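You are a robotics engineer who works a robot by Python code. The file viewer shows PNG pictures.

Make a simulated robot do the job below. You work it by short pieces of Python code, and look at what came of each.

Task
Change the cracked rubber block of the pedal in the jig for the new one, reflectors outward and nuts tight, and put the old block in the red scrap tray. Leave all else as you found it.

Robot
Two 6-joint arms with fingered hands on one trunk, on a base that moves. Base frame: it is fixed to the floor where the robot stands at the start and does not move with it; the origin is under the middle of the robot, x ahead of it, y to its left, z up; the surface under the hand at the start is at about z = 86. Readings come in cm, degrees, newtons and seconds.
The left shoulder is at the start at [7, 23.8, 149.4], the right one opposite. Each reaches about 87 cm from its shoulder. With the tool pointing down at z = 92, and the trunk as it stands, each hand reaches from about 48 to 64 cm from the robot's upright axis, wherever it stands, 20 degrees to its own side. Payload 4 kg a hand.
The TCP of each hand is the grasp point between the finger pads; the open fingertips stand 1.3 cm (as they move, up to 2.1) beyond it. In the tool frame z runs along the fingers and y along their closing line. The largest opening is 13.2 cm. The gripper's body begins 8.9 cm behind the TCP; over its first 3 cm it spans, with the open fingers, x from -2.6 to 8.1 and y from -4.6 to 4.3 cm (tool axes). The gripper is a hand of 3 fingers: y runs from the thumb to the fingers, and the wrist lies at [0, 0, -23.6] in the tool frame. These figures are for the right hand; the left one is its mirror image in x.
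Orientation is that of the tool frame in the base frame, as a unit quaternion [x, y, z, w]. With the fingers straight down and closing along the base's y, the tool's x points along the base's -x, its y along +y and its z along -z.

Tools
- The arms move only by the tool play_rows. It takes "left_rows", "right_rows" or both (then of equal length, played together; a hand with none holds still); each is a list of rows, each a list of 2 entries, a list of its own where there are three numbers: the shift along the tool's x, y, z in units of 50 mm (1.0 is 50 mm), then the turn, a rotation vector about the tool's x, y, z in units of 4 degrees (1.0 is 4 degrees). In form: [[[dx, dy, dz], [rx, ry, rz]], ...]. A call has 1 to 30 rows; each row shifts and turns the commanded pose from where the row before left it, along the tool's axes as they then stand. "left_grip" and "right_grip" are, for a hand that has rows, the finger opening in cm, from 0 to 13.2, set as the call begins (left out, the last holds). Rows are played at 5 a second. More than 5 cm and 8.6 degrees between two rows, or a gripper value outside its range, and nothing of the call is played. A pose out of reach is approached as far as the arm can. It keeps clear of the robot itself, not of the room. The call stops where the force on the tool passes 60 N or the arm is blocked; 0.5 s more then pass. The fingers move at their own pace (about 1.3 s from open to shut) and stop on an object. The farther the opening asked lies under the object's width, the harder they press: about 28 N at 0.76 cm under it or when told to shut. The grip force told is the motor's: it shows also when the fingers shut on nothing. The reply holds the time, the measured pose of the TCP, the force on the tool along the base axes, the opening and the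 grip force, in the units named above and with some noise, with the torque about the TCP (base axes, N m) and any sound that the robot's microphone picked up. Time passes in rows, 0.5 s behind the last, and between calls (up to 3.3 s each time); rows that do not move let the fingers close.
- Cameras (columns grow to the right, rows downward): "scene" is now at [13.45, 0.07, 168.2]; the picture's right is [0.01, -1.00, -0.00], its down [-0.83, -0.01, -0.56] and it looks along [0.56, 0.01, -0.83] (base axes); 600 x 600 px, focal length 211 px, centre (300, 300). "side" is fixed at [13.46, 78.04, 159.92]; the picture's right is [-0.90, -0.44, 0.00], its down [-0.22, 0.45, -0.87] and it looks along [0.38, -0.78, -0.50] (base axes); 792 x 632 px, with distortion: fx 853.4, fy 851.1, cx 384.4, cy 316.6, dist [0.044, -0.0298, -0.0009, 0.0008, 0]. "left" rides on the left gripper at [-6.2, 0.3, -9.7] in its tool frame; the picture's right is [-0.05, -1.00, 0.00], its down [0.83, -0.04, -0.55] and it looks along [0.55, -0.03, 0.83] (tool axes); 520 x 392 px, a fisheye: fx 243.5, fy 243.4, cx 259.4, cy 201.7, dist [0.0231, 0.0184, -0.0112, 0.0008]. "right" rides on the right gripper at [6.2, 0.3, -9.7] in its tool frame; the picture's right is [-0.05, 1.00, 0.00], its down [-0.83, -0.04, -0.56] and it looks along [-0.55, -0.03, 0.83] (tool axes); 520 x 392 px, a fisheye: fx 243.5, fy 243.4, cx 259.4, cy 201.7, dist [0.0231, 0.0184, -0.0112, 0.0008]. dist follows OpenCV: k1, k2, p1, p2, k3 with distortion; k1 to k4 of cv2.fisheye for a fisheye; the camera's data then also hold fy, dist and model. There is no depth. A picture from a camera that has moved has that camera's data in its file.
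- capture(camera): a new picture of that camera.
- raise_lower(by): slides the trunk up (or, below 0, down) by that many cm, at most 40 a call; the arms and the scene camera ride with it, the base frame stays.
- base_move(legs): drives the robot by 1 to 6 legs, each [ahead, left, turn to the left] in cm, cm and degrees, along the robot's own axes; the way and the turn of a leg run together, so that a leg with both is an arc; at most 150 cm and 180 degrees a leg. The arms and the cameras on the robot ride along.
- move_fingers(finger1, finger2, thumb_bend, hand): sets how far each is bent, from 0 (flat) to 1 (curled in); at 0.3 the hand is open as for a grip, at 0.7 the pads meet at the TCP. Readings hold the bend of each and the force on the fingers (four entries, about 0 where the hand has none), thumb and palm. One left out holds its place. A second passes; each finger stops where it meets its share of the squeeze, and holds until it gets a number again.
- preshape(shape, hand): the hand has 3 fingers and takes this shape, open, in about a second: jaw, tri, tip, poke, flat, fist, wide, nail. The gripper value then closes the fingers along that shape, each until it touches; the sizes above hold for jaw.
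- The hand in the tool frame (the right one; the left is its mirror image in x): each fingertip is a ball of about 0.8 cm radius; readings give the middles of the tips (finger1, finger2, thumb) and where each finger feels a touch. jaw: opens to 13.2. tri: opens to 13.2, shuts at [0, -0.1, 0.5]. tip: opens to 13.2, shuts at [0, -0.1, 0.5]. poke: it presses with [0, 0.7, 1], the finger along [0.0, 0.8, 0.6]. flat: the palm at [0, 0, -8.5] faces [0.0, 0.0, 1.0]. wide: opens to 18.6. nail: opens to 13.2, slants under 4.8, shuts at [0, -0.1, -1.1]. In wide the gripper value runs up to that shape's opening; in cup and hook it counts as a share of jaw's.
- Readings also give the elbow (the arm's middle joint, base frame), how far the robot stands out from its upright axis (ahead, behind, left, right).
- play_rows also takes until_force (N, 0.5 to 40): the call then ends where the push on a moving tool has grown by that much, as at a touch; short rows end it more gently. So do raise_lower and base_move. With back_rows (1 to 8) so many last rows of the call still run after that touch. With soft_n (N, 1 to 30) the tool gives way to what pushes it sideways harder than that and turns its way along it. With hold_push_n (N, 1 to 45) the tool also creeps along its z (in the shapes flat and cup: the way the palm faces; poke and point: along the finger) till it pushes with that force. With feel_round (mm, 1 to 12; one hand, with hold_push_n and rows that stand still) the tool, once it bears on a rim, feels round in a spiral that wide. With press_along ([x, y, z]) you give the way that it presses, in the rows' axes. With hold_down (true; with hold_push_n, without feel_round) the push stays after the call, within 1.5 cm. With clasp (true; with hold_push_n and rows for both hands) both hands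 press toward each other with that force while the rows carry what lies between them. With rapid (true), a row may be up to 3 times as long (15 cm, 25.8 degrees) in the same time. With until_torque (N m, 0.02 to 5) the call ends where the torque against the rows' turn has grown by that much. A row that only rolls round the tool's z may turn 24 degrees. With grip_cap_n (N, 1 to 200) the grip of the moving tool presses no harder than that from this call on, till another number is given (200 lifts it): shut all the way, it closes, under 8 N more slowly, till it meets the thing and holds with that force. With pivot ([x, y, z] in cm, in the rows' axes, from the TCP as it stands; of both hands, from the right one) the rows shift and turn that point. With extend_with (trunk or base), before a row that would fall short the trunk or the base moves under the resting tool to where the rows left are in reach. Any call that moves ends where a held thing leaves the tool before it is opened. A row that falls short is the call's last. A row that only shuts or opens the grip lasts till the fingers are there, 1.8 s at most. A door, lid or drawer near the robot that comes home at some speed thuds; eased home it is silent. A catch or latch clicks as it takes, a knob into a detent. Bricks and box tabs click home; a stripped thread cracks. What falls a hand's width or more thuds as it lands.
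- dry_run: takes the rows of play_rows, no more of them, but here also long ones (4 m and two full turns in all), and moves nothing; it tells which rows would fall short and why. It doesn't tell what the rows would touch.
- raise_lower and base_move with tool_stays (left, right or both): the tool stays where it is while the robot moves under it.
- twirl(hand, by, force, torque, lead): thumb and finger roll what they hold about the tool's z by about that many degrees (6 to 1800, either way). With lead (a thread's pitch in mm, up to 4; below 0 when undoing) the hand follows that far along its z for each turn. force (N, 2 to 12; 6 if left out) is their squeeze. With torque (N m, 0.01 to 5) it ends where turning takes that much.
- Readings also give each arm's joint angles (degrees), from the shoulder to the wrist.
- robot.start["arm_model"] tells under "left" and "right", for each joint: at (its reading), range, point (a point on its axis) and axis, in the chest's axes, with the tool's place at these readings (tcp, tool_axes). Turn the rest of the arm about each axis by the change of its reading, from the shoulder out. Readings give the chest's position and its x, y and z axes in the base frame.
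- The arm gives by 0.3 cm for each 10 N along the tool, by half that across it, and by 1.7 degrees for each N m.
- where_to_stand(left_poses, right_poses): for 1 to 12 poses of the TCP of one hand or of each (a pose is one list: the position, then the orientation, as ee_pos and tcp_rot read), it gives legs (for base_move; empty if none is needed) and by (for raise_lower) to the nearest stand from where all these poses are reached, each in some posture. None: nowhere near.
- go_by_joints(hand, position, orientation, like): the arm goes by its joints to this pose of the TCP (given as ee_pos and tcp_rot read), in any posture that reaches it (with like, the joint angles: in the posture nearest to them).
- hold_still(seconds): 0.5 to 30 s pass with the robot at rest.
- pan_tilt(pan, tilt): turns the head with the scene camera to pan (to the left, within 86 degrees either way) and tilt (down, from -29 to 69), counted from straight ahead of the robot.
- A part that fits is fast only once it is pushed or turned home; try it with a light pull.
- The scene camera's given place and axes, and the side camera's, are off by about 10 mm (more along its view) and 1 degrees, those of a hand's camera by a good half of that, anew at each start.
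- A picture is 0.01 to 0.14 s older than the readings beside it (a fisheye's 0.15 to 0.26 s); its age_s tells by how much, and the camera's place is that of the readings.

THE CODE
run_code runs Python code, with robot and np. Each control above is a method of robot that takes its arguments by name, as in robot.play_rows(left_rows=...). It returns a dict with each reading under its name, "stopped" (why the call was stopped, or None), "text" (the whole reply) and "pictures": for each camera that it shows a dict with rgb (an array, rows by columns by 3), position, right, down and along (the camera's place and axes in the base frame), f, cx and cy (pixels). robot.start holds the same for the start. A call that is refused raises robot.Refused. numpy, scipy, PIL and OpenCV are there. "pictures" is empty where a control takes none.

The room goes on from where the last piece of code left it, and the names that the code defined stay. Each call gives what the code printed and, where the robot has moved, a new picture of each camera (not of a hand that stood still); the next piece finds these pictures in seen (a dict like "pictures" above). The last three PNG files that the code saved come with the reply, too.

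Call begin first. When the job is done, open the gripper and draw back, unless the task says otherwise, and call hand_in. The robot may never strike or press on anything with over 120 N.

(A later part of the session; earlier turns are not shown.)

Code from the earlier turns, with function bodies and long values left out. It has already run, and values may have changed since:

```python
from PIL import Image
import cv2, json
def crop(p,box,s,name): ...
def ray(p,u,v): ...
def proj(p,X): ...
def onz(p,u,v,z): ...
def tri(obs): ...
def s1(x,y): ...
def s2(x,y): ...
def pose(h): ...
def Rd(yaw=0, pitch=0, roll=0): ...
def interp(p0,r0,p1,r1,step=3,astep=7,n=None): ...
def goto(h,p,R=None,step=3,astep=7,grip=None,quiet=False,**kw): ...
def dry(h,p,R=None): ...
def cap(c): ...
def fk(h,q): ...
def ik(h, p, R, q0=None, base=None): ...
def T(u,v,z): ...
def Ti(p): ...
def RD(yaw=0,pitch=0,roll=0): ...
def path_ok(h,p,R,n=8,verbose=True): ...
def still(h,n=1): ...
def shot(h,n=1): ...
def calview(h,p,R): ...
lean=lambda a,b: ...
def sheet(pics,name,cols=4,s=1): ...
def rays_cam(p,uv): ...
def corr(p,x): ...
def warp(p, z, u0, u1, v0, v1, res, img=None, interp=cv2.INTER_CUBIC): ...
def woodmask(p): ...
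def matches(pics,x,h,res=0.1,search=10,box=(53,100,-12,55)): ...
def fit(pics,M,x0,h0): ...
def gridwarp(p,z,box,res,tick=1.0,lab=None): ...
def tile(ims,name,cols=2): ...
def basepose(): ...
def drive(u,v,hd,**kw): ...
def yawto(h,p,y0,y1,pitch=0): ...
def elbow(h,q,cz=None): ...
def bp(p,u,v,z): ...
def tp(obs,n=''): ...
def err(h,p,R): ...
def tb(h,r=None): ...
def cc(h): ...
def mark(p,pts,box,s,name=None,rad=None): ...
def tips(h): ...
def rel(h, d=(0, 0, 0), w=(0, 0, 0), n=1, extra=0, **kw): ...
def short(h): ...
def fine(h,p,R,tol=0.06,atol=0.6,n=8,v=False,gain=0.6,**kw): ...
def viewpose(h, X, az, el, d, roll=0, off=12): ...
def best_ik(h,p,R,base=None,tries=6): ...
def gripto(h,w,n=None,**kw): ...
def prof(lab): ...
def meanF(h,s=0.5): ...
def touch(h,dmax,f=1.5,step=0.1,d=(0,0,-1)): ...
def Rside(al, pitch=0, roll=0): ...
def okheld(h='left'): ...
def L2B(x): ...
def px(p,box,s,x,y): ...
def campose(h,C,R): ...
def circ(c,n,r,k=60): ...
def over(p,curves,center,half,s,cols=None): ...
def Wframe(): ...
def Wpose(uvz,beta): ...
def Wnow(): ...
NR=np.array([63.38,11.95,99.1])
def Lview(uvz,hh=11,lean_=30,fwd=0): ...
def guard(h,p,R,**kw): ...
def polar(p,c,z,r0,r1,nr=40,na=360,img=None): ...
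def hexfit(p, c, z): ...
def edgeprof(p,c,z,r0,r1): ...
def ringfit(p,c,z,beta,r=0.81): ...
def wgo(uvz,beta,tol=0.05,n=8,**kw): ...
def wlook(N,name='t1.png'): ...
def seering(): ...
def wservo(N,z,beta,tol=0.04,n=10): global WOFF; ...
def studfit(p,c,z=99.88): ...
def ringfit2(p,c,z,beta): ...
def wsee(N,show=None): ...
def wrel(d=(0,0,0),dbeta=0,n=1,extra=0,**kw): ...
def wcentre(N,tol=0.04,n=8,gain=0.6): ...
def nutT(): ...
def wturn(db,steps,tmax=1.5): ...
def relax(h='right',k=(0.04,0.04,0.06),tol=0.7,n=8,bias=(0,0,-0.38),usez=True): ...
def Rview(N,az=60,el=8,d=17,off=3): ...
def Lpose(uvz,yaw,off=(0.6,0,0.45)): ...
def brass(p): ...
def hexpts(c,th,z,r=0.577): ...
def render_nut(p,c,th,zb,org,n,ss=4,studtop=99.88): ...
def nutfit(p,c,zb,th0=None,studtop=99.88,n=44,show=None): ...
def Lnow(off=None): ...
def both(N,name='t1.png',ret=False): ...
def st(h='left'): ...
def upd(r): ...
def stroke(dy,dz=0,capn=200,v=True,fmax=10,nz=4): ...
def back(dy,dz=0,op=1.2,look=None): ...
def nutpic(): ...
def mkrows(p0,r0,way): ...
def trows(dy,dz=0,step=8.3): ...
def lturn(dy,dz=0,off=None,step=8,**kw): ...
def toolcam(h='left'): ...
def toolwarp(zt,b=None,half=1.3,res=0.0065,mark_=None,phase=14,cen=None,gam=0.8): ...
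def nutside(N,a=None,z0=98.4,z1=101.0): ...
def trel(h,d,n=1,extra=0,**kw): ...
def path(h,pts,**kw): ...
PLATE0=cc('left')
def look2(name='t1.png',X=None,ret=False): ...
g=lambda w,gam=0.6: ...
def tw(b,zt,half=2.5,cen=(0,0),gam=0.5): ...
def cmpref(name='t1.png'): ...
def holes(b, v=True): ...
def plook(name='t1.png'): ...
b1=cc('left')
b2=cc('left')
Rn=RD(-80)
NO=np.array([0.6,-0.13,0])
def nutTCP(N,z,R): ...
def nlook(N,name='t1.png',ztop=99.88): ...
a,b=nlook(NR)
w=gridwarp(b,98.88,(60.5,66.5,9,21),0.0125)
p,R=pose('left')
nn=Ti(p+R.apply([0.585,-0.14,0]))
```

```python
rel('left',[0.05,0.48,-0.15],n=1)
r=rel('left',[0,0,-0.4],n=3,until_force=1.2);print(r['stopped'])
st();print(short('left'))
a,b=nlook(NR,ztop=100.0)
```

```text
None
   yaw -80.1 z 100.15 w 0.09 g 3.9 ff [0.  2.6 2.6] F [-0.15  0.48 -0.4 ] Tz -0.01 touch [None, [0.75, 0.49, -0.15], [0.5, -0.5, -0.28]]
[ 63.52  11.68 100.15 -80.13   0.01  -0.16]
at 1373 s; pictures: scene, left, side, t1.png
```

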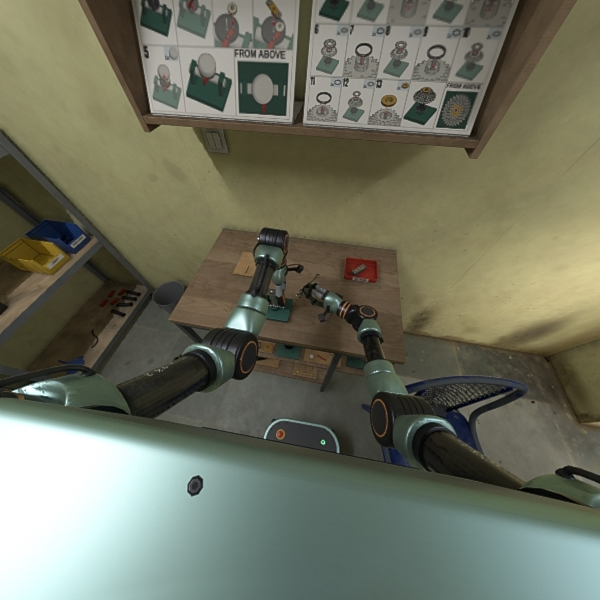

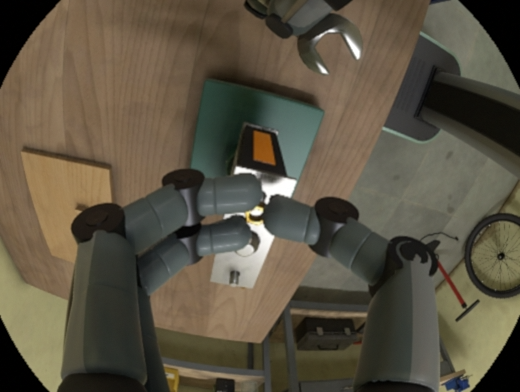

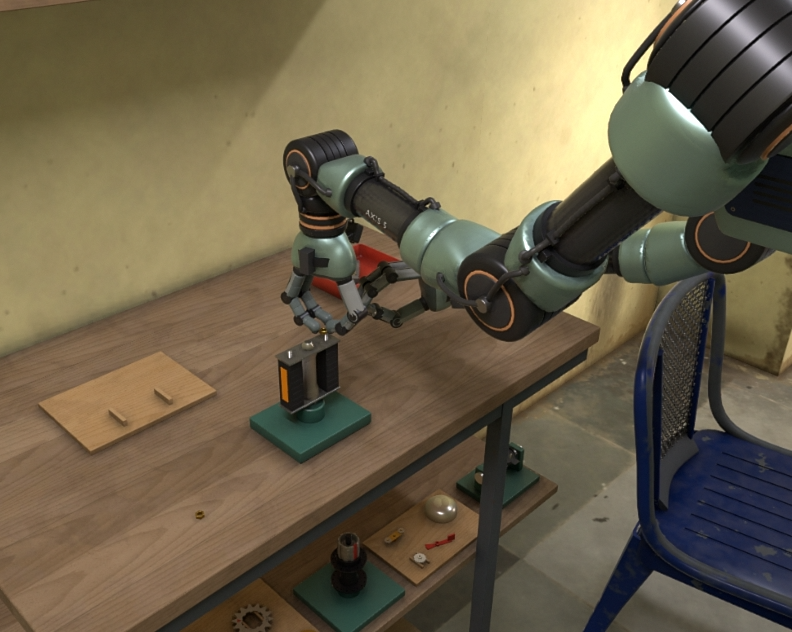

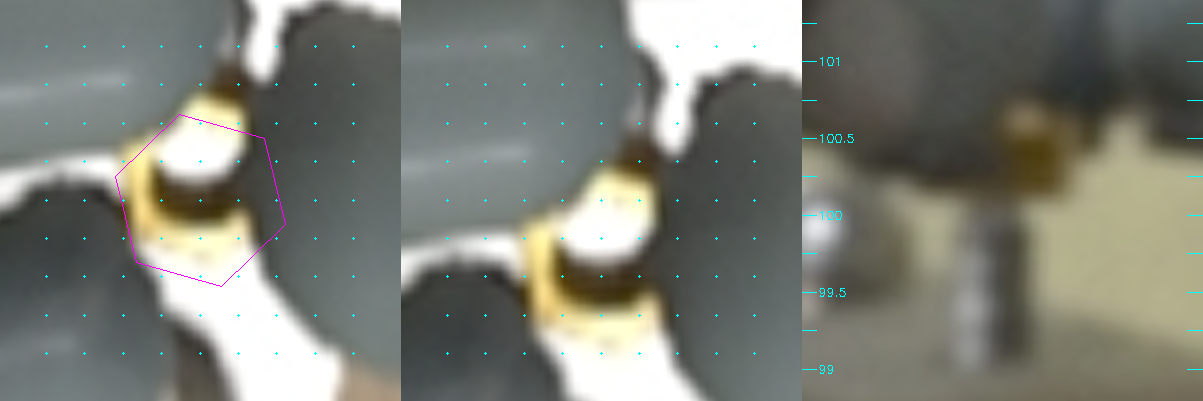

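```python
r=rel('left',[0,0,-0.6],n=8,until_force=1.2);print(r['stopped'])
print(meanF('left'));st();print(short('left'))
a,b=nlook(NR,ztop=100.0)
```

```text
stopped in row 5 (left hand): the force on the tool changed by as much as was asked; the commanded pose now lies on the row's line, as far along as the tool got
[ 0.05  0.17 -0.09]
   yaw -80.1 z 99.75 w 0.1 g 4.3 ff [0.  3.7 3.6] F [-0.24  0.45 -0.7 ] Tz 0.02 touch [None, [0.66, 0.44, -0.28], [0.53, -0.48, -0.31]]
[ 63.5   11.7   99.75 -80.13   0.01  -0.16]
at 1375 s; pictures: scene, side, t1.png
```

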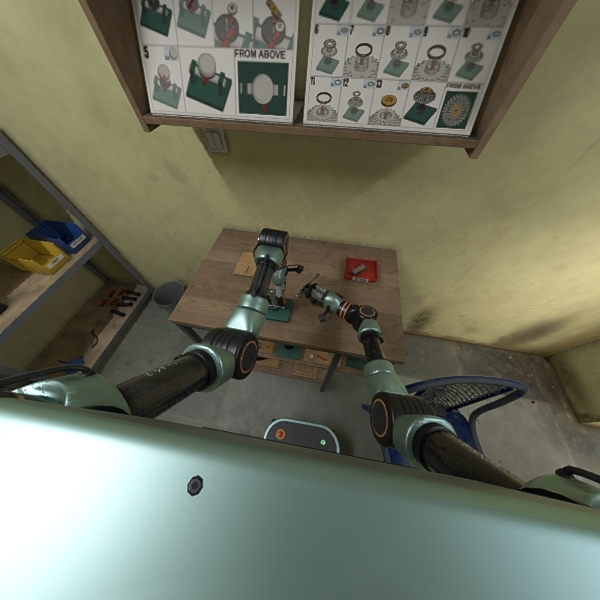

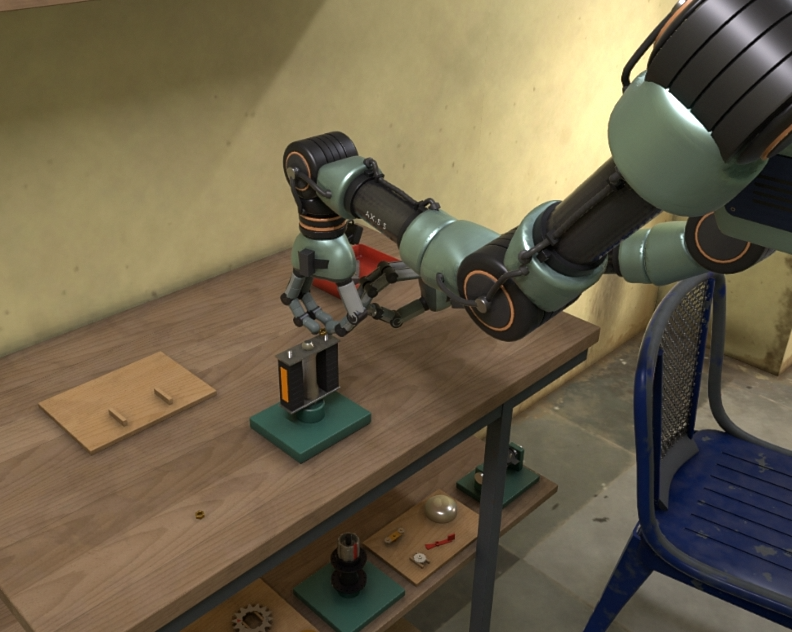

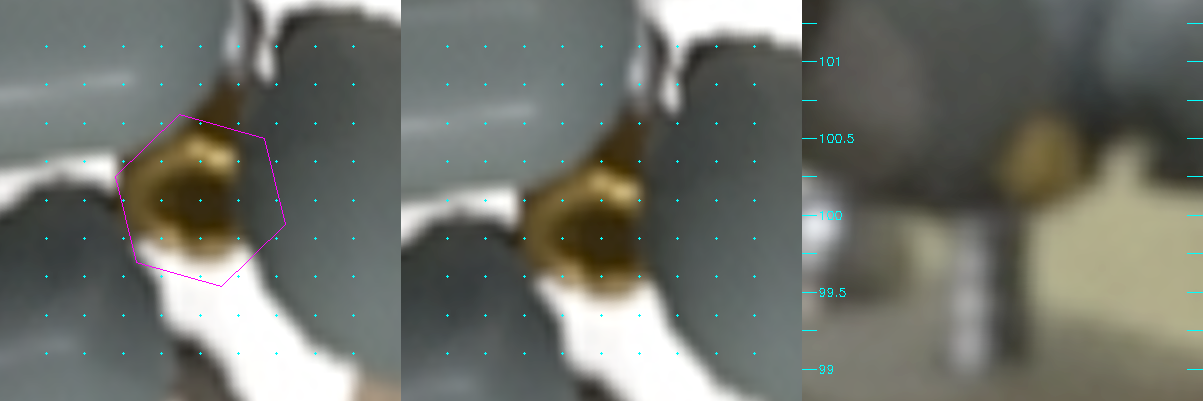

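```python
w=gridwarp(b,99.0,(60.5,66.5,9,21),0.0135)
p,R=pose('left');nn=Ti(p+R.apply([0.55,-0.14,0]));print(nn)
cv2.drawMarker(w,(int((21-nn[1])/0.0135),int((66.5-nn[0])/0.0135)),(255,0,255),cv2.MARKER_CROSS,15,1)
sd=cap('side')
tile([w,g(gridwarp(b,100.0,(62,65,10,16),0.00675),.8),g(mark(b,[],(235,190,280,235),12),.7),g(np.ascontiguousarray(np.rot90(over(a,[],T(63.4,12,100.2),18,15))),.6)],'t1.png',2)
Image.fromarray(mark(sd,[],(305,315,345,355),14)).save('t2.png')
```

```text
[63.27 12.22 99.75]
at 1375 s; pictures: t1.png, t2.png
```

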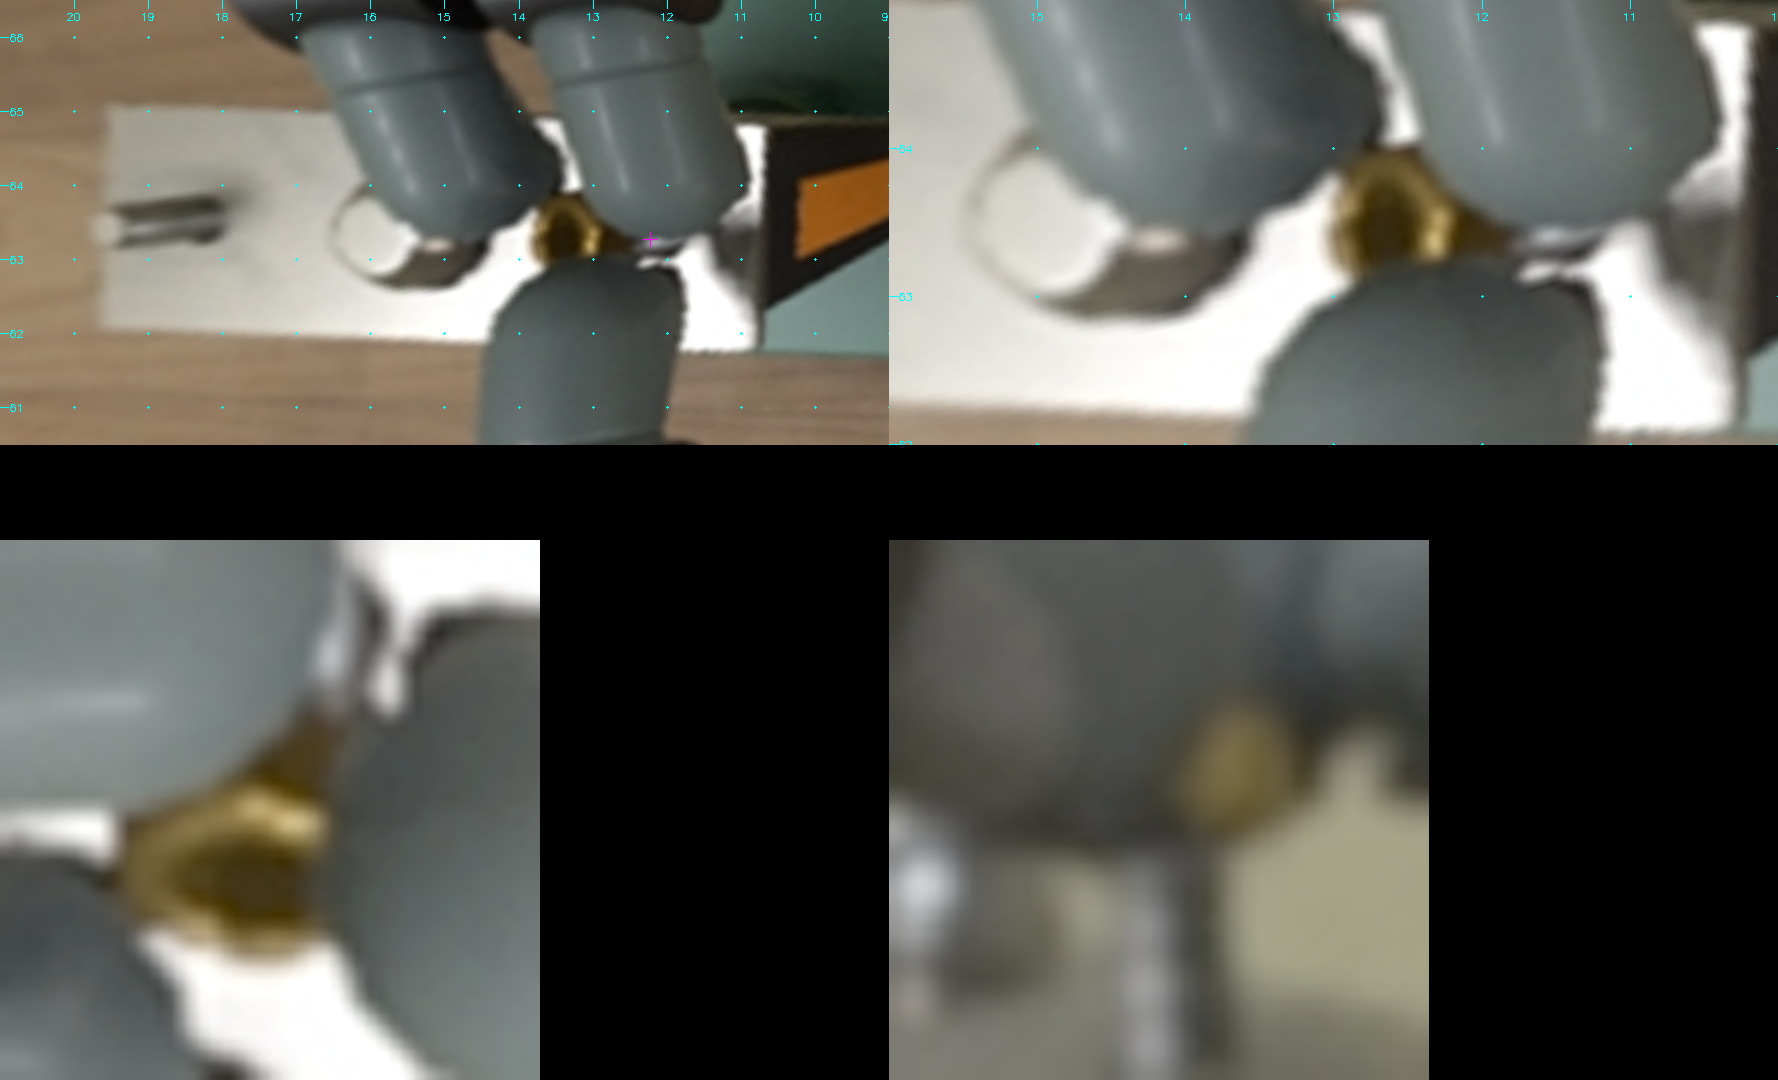

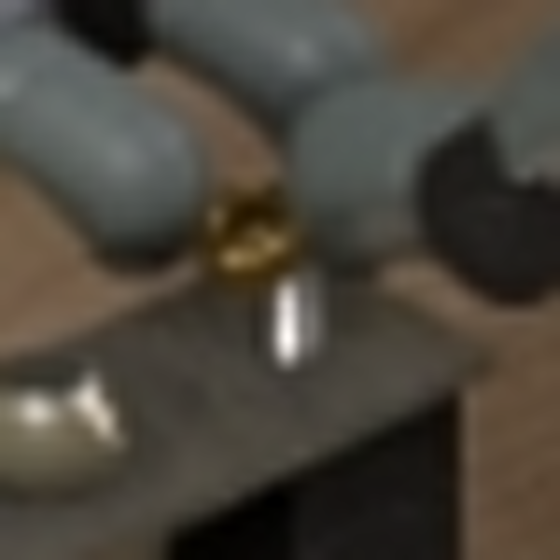

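```python
r=rel('left',[-0.18,-0.24,0.0],n=3)
st();print(short('left'))
def nlook3(N,name='t1.png',zn=100.45):
    a=cc('right');b=cc('left');sd=cap('side')
    c=np.round(proj(sd,T(N[0],N[1],100))[0]).astype(int)+SOFF
    ims=[g(mark(b,[],(237,193,277,233),10),.7),nutside(N,a,98.8,101.4),g(mark(sd,[],(c[0]-14,c[1]-14,c[0]+14,c[1]+14),14),.7)]
    tile(ims,name,3);return a,b,sd
SOFF=np.array([326,334])-np.round(proj(sd,T(NR[0],NR[1],100))[0]).astype(int)
a,b,sd=nlook3(NR)
```

```text
yaw -80.1 z 99.8 w 0.1 g 4.4 ff [0.  3.6 3.5] F [-0.57 -0.18 -0.3 ] Tz 0.0 touch [None, [0.66, 0.56, -0.35], [0.43, -0.58, -0.29]]
[ 63.26  11.52  99.8  -80.13   0.01  -0.16]
at 1377 s; pictures: scene, side, t1.png
```

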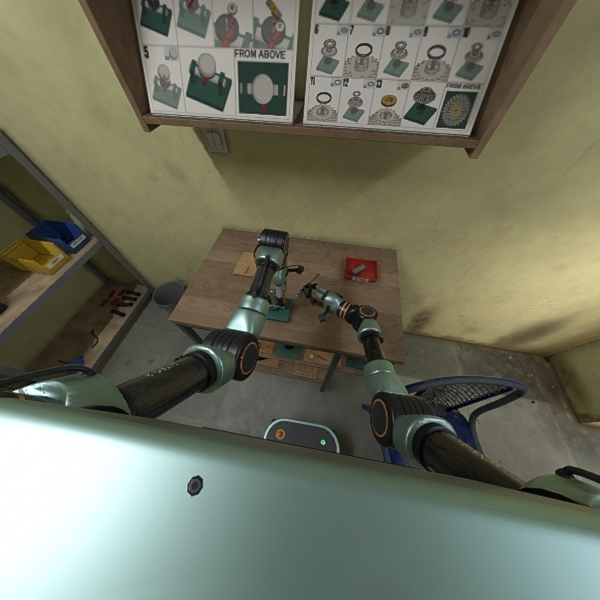

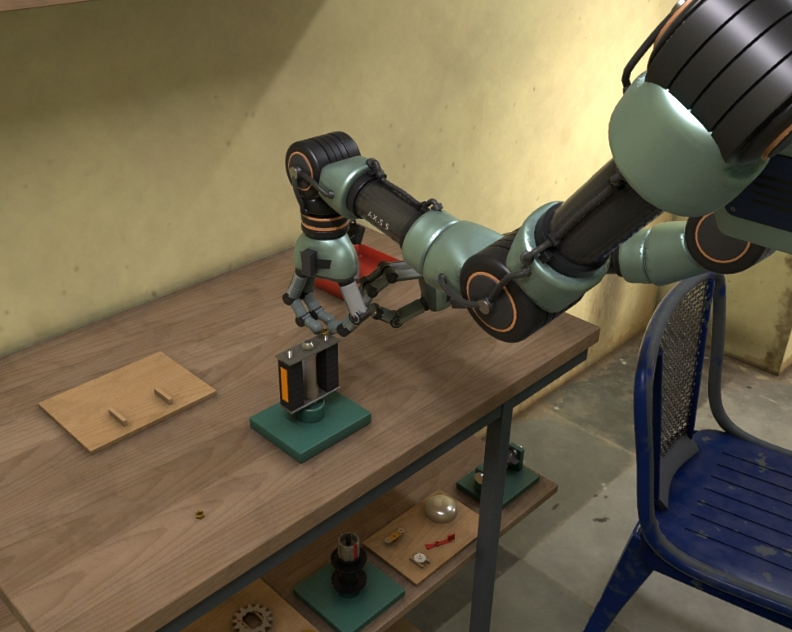

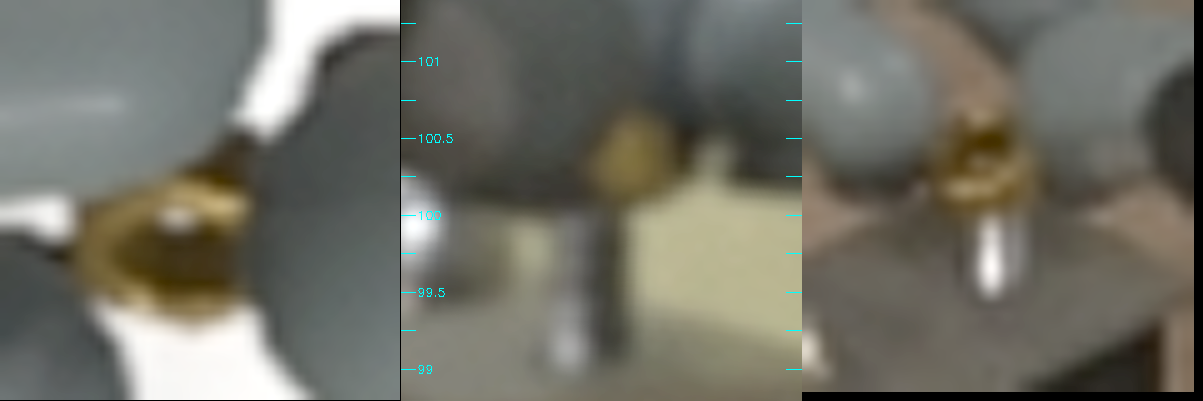

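```python
r=rel('left',[-0.06,-0.12,0.0],n=2)
r=rel('left',[0,0,-0.15],n=2,until_force=1.2);print(r['stopped'])
st();print(short('left'))
a,b,sd=nlook3(NR)
```

```text
None
   yaw -80.1 z 99.73 w 0.1 g 3.7 ff [0.1 4.  3.4] F [-0.16  1.21  1.  ] Tz -0.01 touch [None, [0.69, 0.55, -0.27], [0.47, -0.47, -0.38]]
[ 63.41  11.39  99.73 -80.13   0.01  -0.16]
at 1378 s; pictures: scene, side, t1.png
```

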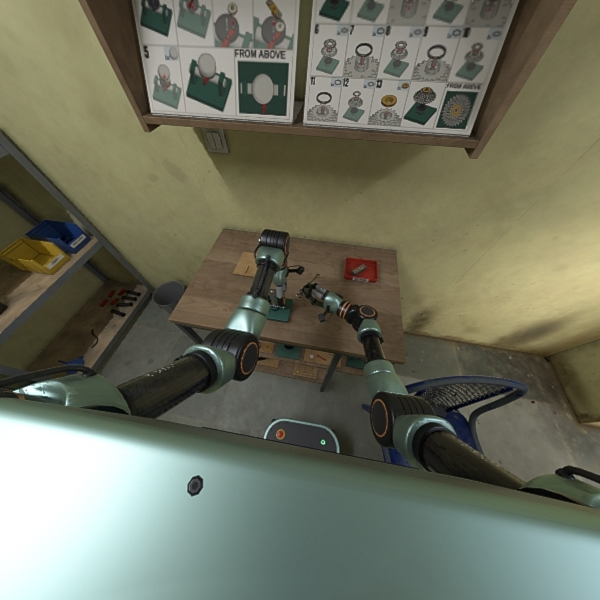

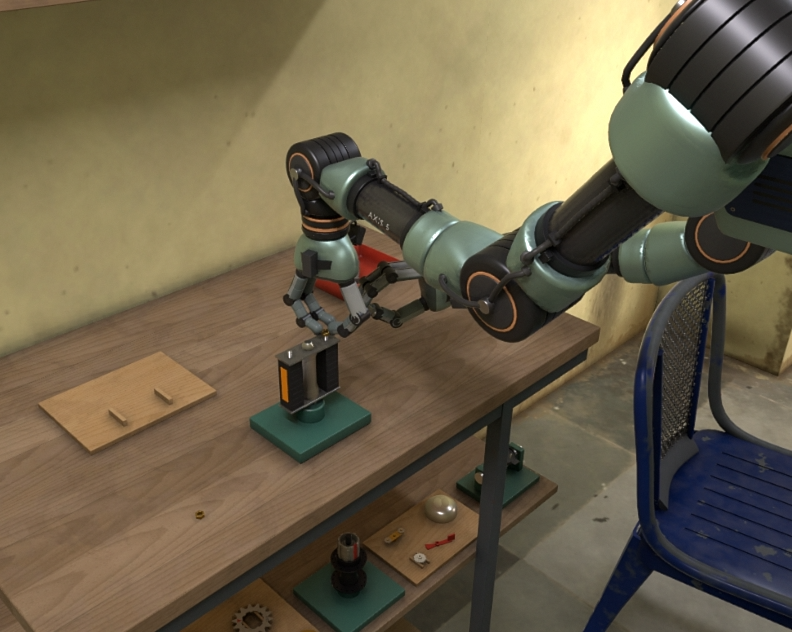

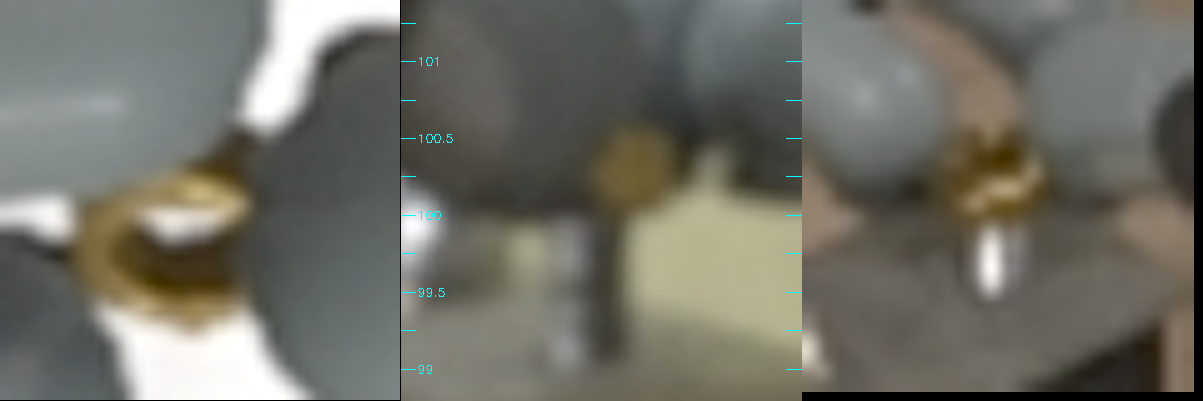

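```python
r=rel('left',[0.0,-0.05,-0.05],n=1)
r=rel('left',[0,0,-0.2],n=3,until_force=1.5);print(r['stopped'])
print(meanF('left'));st();print(short('left'))
a,b,sd=nlook3(NR)
```

```text
None
[0.46 0.53 0.21]
   yaw -80.1 z 99.37 w 0.13 g 4.2 ff [0.  3.9 3.4] F [ 0.24  0.91 -0.7 ] Tz -0.01 touch [None, [0.71, 0.53, -0.34], [0.55, -0.37, -0.32]]
[ 63.52  11.23  99.37 -80.13   0.01  -0.16]
at 1380 s; pictures: scene, side, t1.png
```

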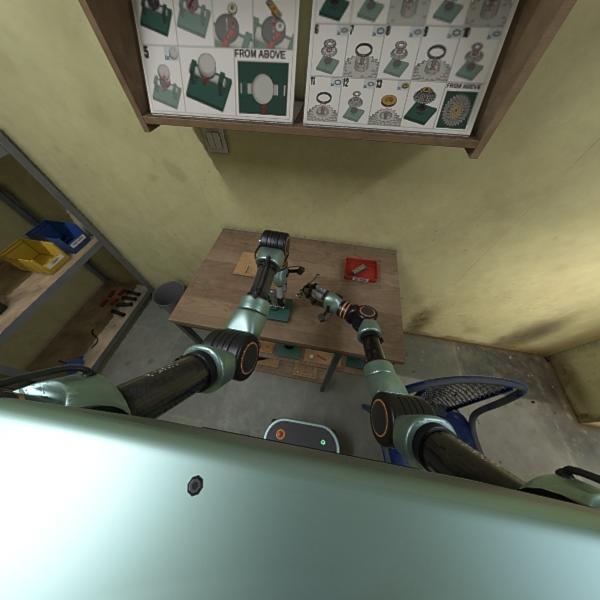

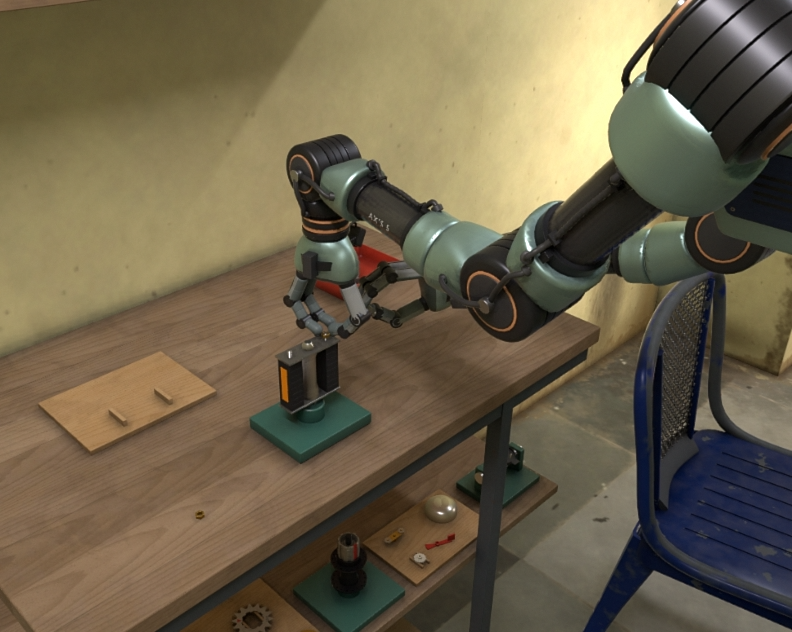

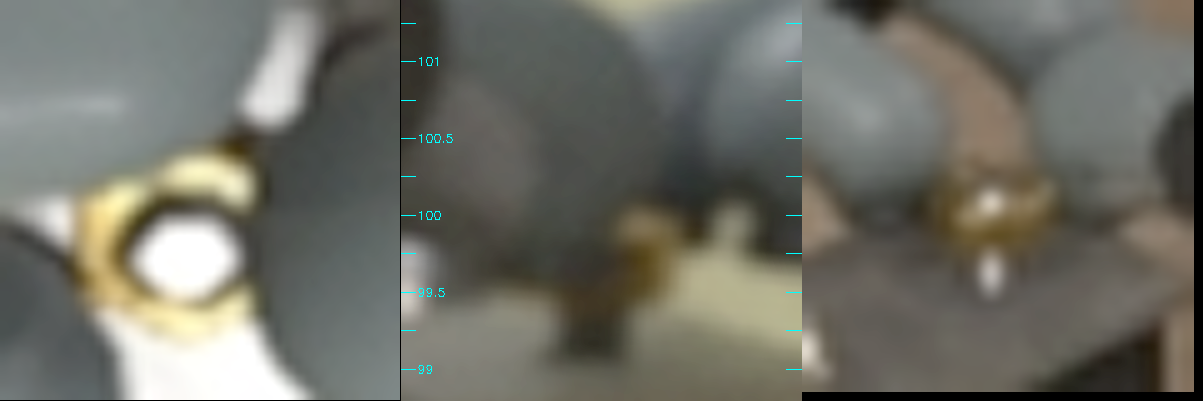

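```python
rel('left',[0.04,0.04,-0.03],n=1)
ims=[]
def pair(N):return np.vstack([g(mark(cc('left'),[],(237,193,277,233),10),.8)[:, :400],nutside(N,None,98.8,100.6)[:, :400]])
ok=stroke(-60,-0.02,capn=4.5,nz=0);ims.append(pair(NR))
ok=ok and back(60);ims.append(pair(NR));print(Lnow())
tile(ims,'t1.png',4)
```

```text
yaw -140.2 z 99.46 w 0.14 g 4.4 ff [0.1 5.1 3.8] F [ 1.36 -0.    0.1 ] Tz -0.05 touch [None, [0.79, 0.52, -0.2], [0.49, -0.54, -0.34]]
(array([63.39, 11.96, 99.83]), array([-80.38,  -0.09,   0.08]))
at 1385 s; pictures: scene, left, side, t1.png
```

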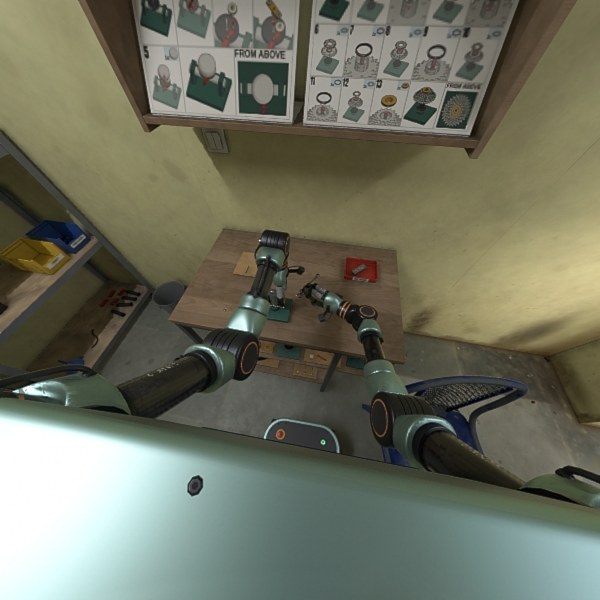

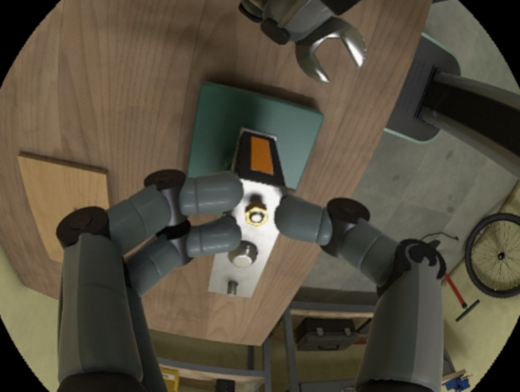

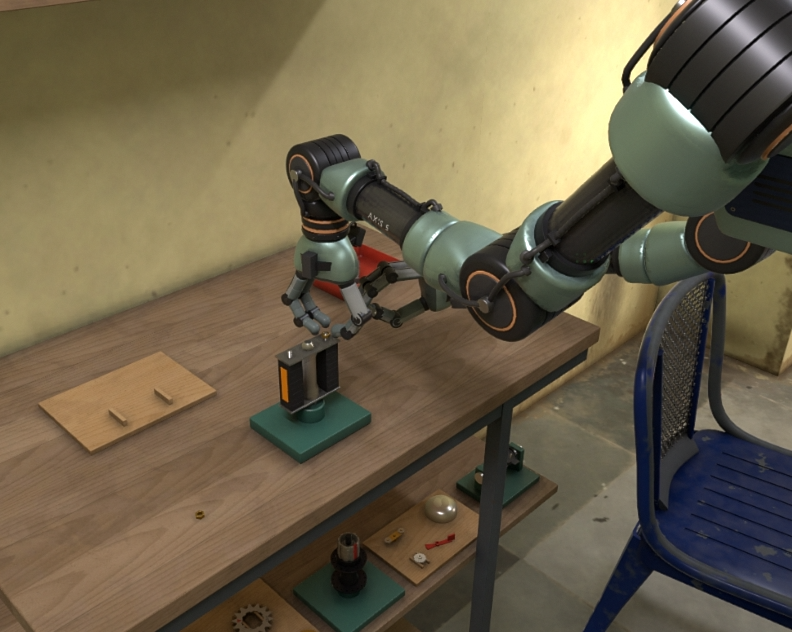

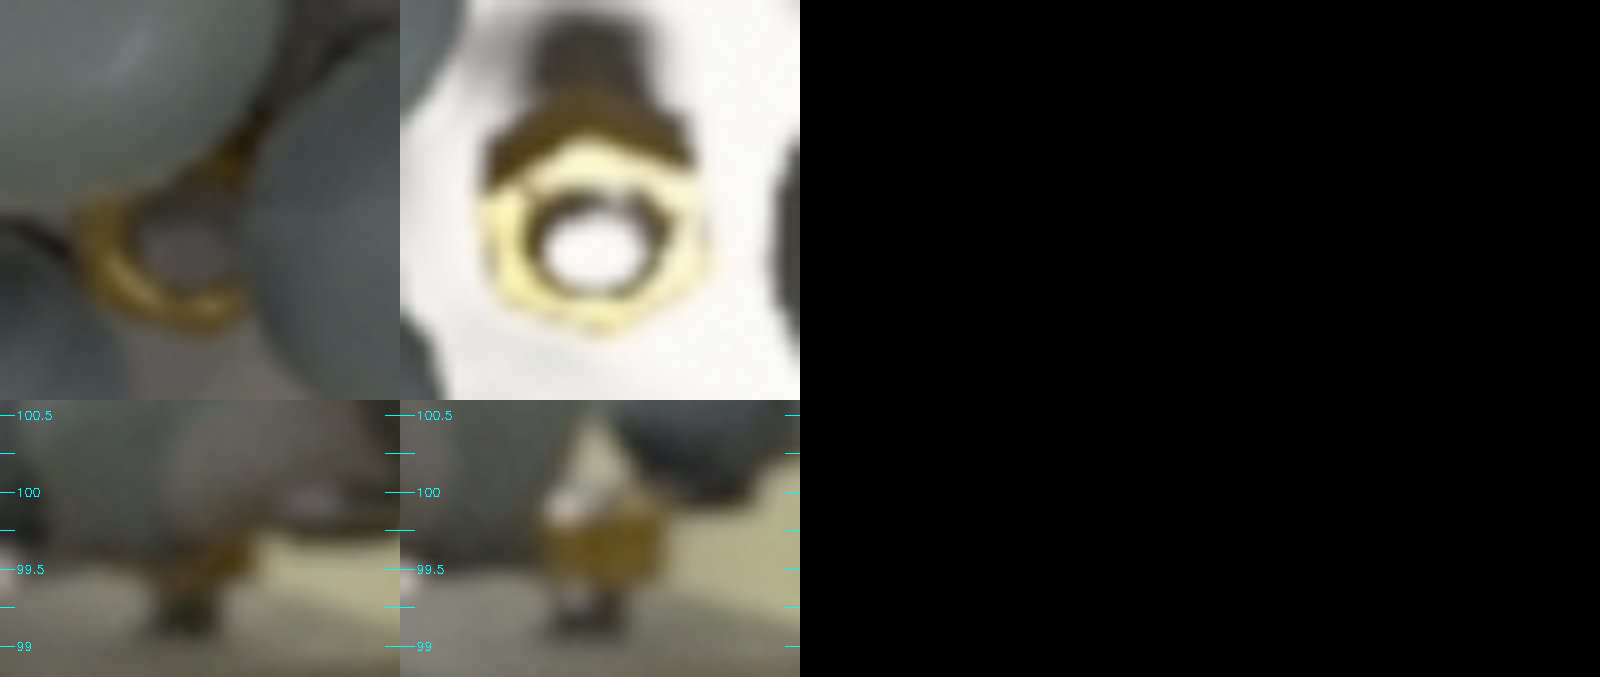

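```python
rel('left',[0,0,-0.12],n=1)
ims=[]
for i in range(6):
    ok=stroke(-60,-0.04,capn=4.5,nz=7)
    ok2=back(60,0.02)
    if i%2==1 or not(ok and ok2):ims.append(pair(NR))
    if not(ok and ok2):print('bad',ok,ok2);break
print(Lnow())
tile(ims,'t1.png',4)
```

```text
yaw -140.2 z 99.18 w 0.17 g 4.4 ff [0.  4.9 2.9] F [2.49 1.08 0.8 ] Tz 0.0 touch [None, [0.72, 0.63, -0.35], [0.48, -0.39, -0.33]]
   yaw -140.0 z 99.33 w 0.21 g 5.1 ff [0.1 4.7 2.9] F [1.44 0.75 0.8 ] Tz -0.01 touch [None, [0.71, 0.55, -0.3], [0.54, -0.39, -0.48]]
   yaw -140.2 z 99.24 w 0.25 g 4.8 ff [0.  4.4 3.1] F [1.75 0.43 0.6 ] Tz 0.04 touch [None, [0.67, 0.65, -0.36], [0.39, -0.4, -0.45]]
   yaw -140.0 z 99.32 w 0.24 g 4.3 ff [0.1 3.6 2.1] F [2.3 0.7 0.5] Tz 0.0 touch [None, [0.72, 0.55, -0.35], [0.46, -0.56, -0.37]]
   yaw -140.3 z 99.34 w 0.24 g 4.9 ff [0.  4.8 3.8] F [1.97 1.44 1.5 ] Tz 0.02 touch [None, [0.68, 0.53, -0.31], [0.47, -0.42, -0.37]]
   yaw -140.2 z 99.25 w 0.21 g 4.6 ff [0.1 4.3 3.6] F [ 1.72  0.53 -0.1 ] Tz 0.01 touch [None, [0.7, 0.59, -0.36], [0.57, -0.49, -0.42]]
(array([63.3 , 12.01, 99.55]), array([-80.22,  -0.1 ,   0.24]))
at 1425 s; pictures: scene, side, t1.png
```

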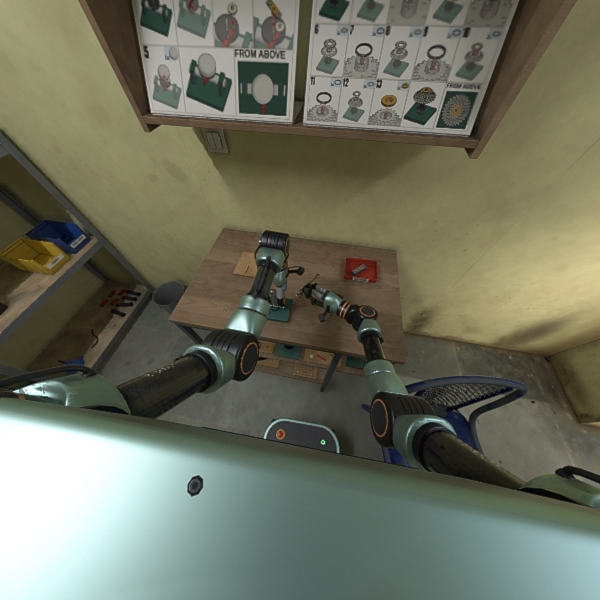

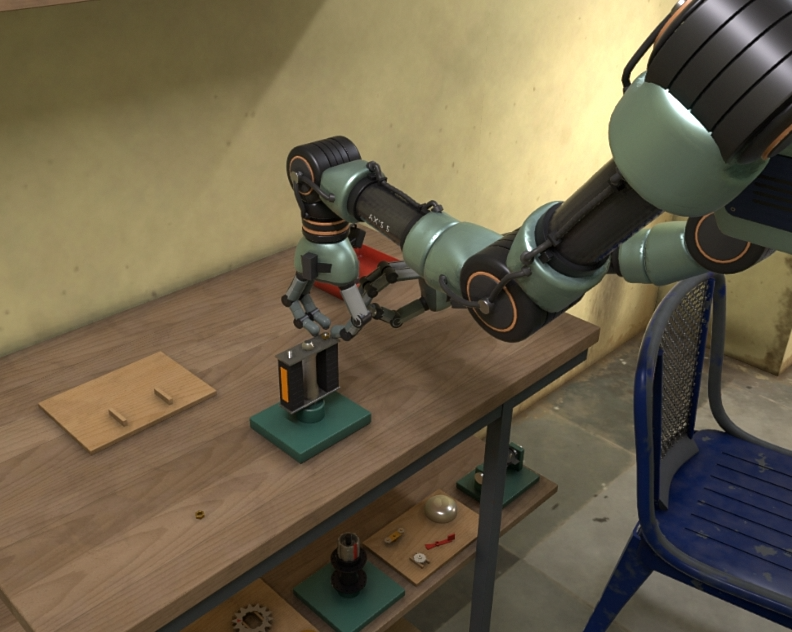

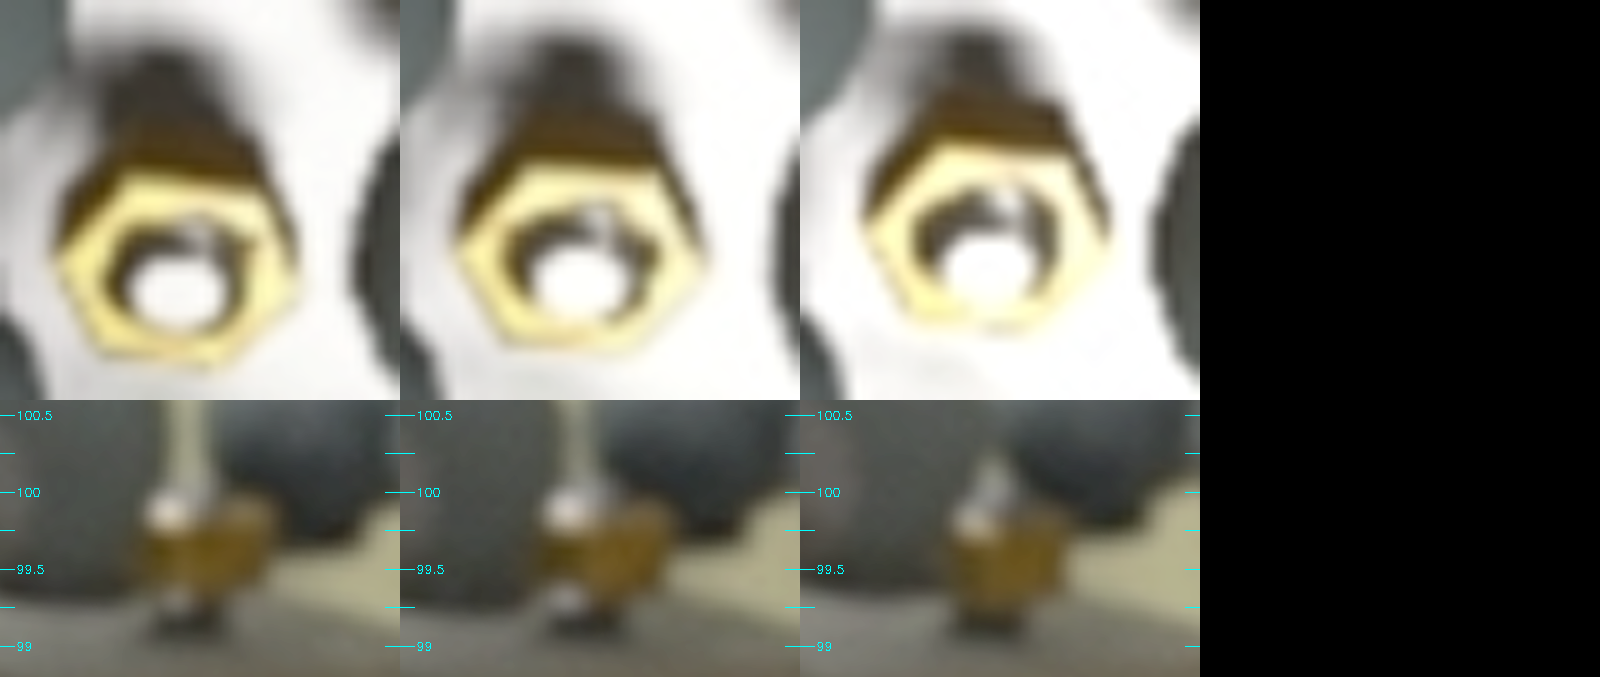

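```python
rel('left',[0.08,0.02,0],n=1)
ims=[]
for i in range(12):
    ok=stroke(-60,-0.02,capn=5,nz=6)
    ok2=back(60,0.01 if i%2==0 else 0)
    if i%3==2 or not(ok and ok2):ims.append(pair(NR))
    if not(ok and ok2):print('bad',ok,ok2);break
print(Lnow())
tile(ims,'t1.png',4)
```

```text
yaw -140.5 z 99.35 w 0.15 g 5.2 ff [0.  4.1 3.4] F [-0.49 -1.82 -0.2 ] Tz -0.04 touch [None, [0.63, 0.45, -0.27], [0.59, -0.56, -0.27]]
   yaw -140.3 z 99.22 w 0.17 g 3.0 ff [0.  3.9 1.8] F [ 2.39 -1.99 -0.3 ] Tz -0.04 touch [None, [0.71, 0.57, -0.24], [0.43, -0.52, -0.23]]
   yaw -140.2 z 99.16 w 0.2 g 3.1 ff [0.  3.5 3.1] F [1.31 0.5  0.6 ] Tz 0.03 touch [None, [0.72, 0.47, -0.32], [0.48, -0.56, -0.27]]
   yaw -140.3 z 99.17 w 0.16 g 5.0 ff [0.  4.9 3.4] F [2.04 0.52 0.5 ] Tz -0.03 touch [None, [0.76, 0.49, -0.23], [0.47, -0.48, -0.24]]
   yaw -140.2 z 99.17 w 0.13 g 4.8 ff [0.1 4.5 3.3] F [ 0.41 -1.34  0.3 ] Tz 0.0 touch [None, [0.79, 0.63, -0.32], [0.47, -0.58, -0.23]]
   yaw -140.3 z 99.02 w 0.23 g 4.9 ff [0.  4.2 2.9] F [ 0.28 -0.23  0.5 ] Tz 0.0 touch [None, [0.69, 0.51, -0.3], [0.5, -0.54, -0.48]]
   yaw -140.6 z 99.14 w 0.23 g 5.3 ff [0.  6.3 2.9] F [3.89 1.29 0.2 ] Tz 0.02 touch [None, [0.65, 0.35, -0.29], [0.25, -0.51, -0.44]]
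   yaw -140.4 z 98.99 w 0.23 g 5.0 ff [0.1 5.3 3.1] F [ 2.32  1.65 -0.4 ] Tz 0.01 touch [None, [0.69, 0.49, -0.28], [0.21, -0.48, -0.55]]
   yaw -140.6 z 99.06 w 0.3 g 5.4 ff [0.  4.1 2.6] F [ 1.02 -0.94  0.5 ] Tz 0.01 touch [None, [0.66, 0.61, -0.34], [0.47, -0.52, -0.48]]
   yaw -140.3 z 99.03 w 0.23 g 5.6 ff [0.  4.3 3. ] F [ 0.57 -1.18  0.4 ] Tz -0.02 touch [None, [0.62, 0.54, -0.23], [0.52, -0.54, -0.38]]
   yaw -140.4 z 99.07 w 0.22 g 5.6 ff [0.  4.3 3.3] F [ 0.02 -0.41 -0.4 ] Tz 0.01 touch [None, [0.67, 0.55, -0.26], [0.53, -0.48, -0.35]]
   yaw -140.4 z 99.06 w 0.18 g 4.7 ff [0.1 4.4 3. ] F [ 1.69 -0.74  0.1 ] Tz -0.01 touch [None, [0.69, 0.52, -0.28], [0.51, -0.5, -0.4]]
(array([63.41, 12.11, 99.22]), array([-79.89,  -0.17,   0.15]))
at 1502 s; pictures: scene, side, t1.png
```

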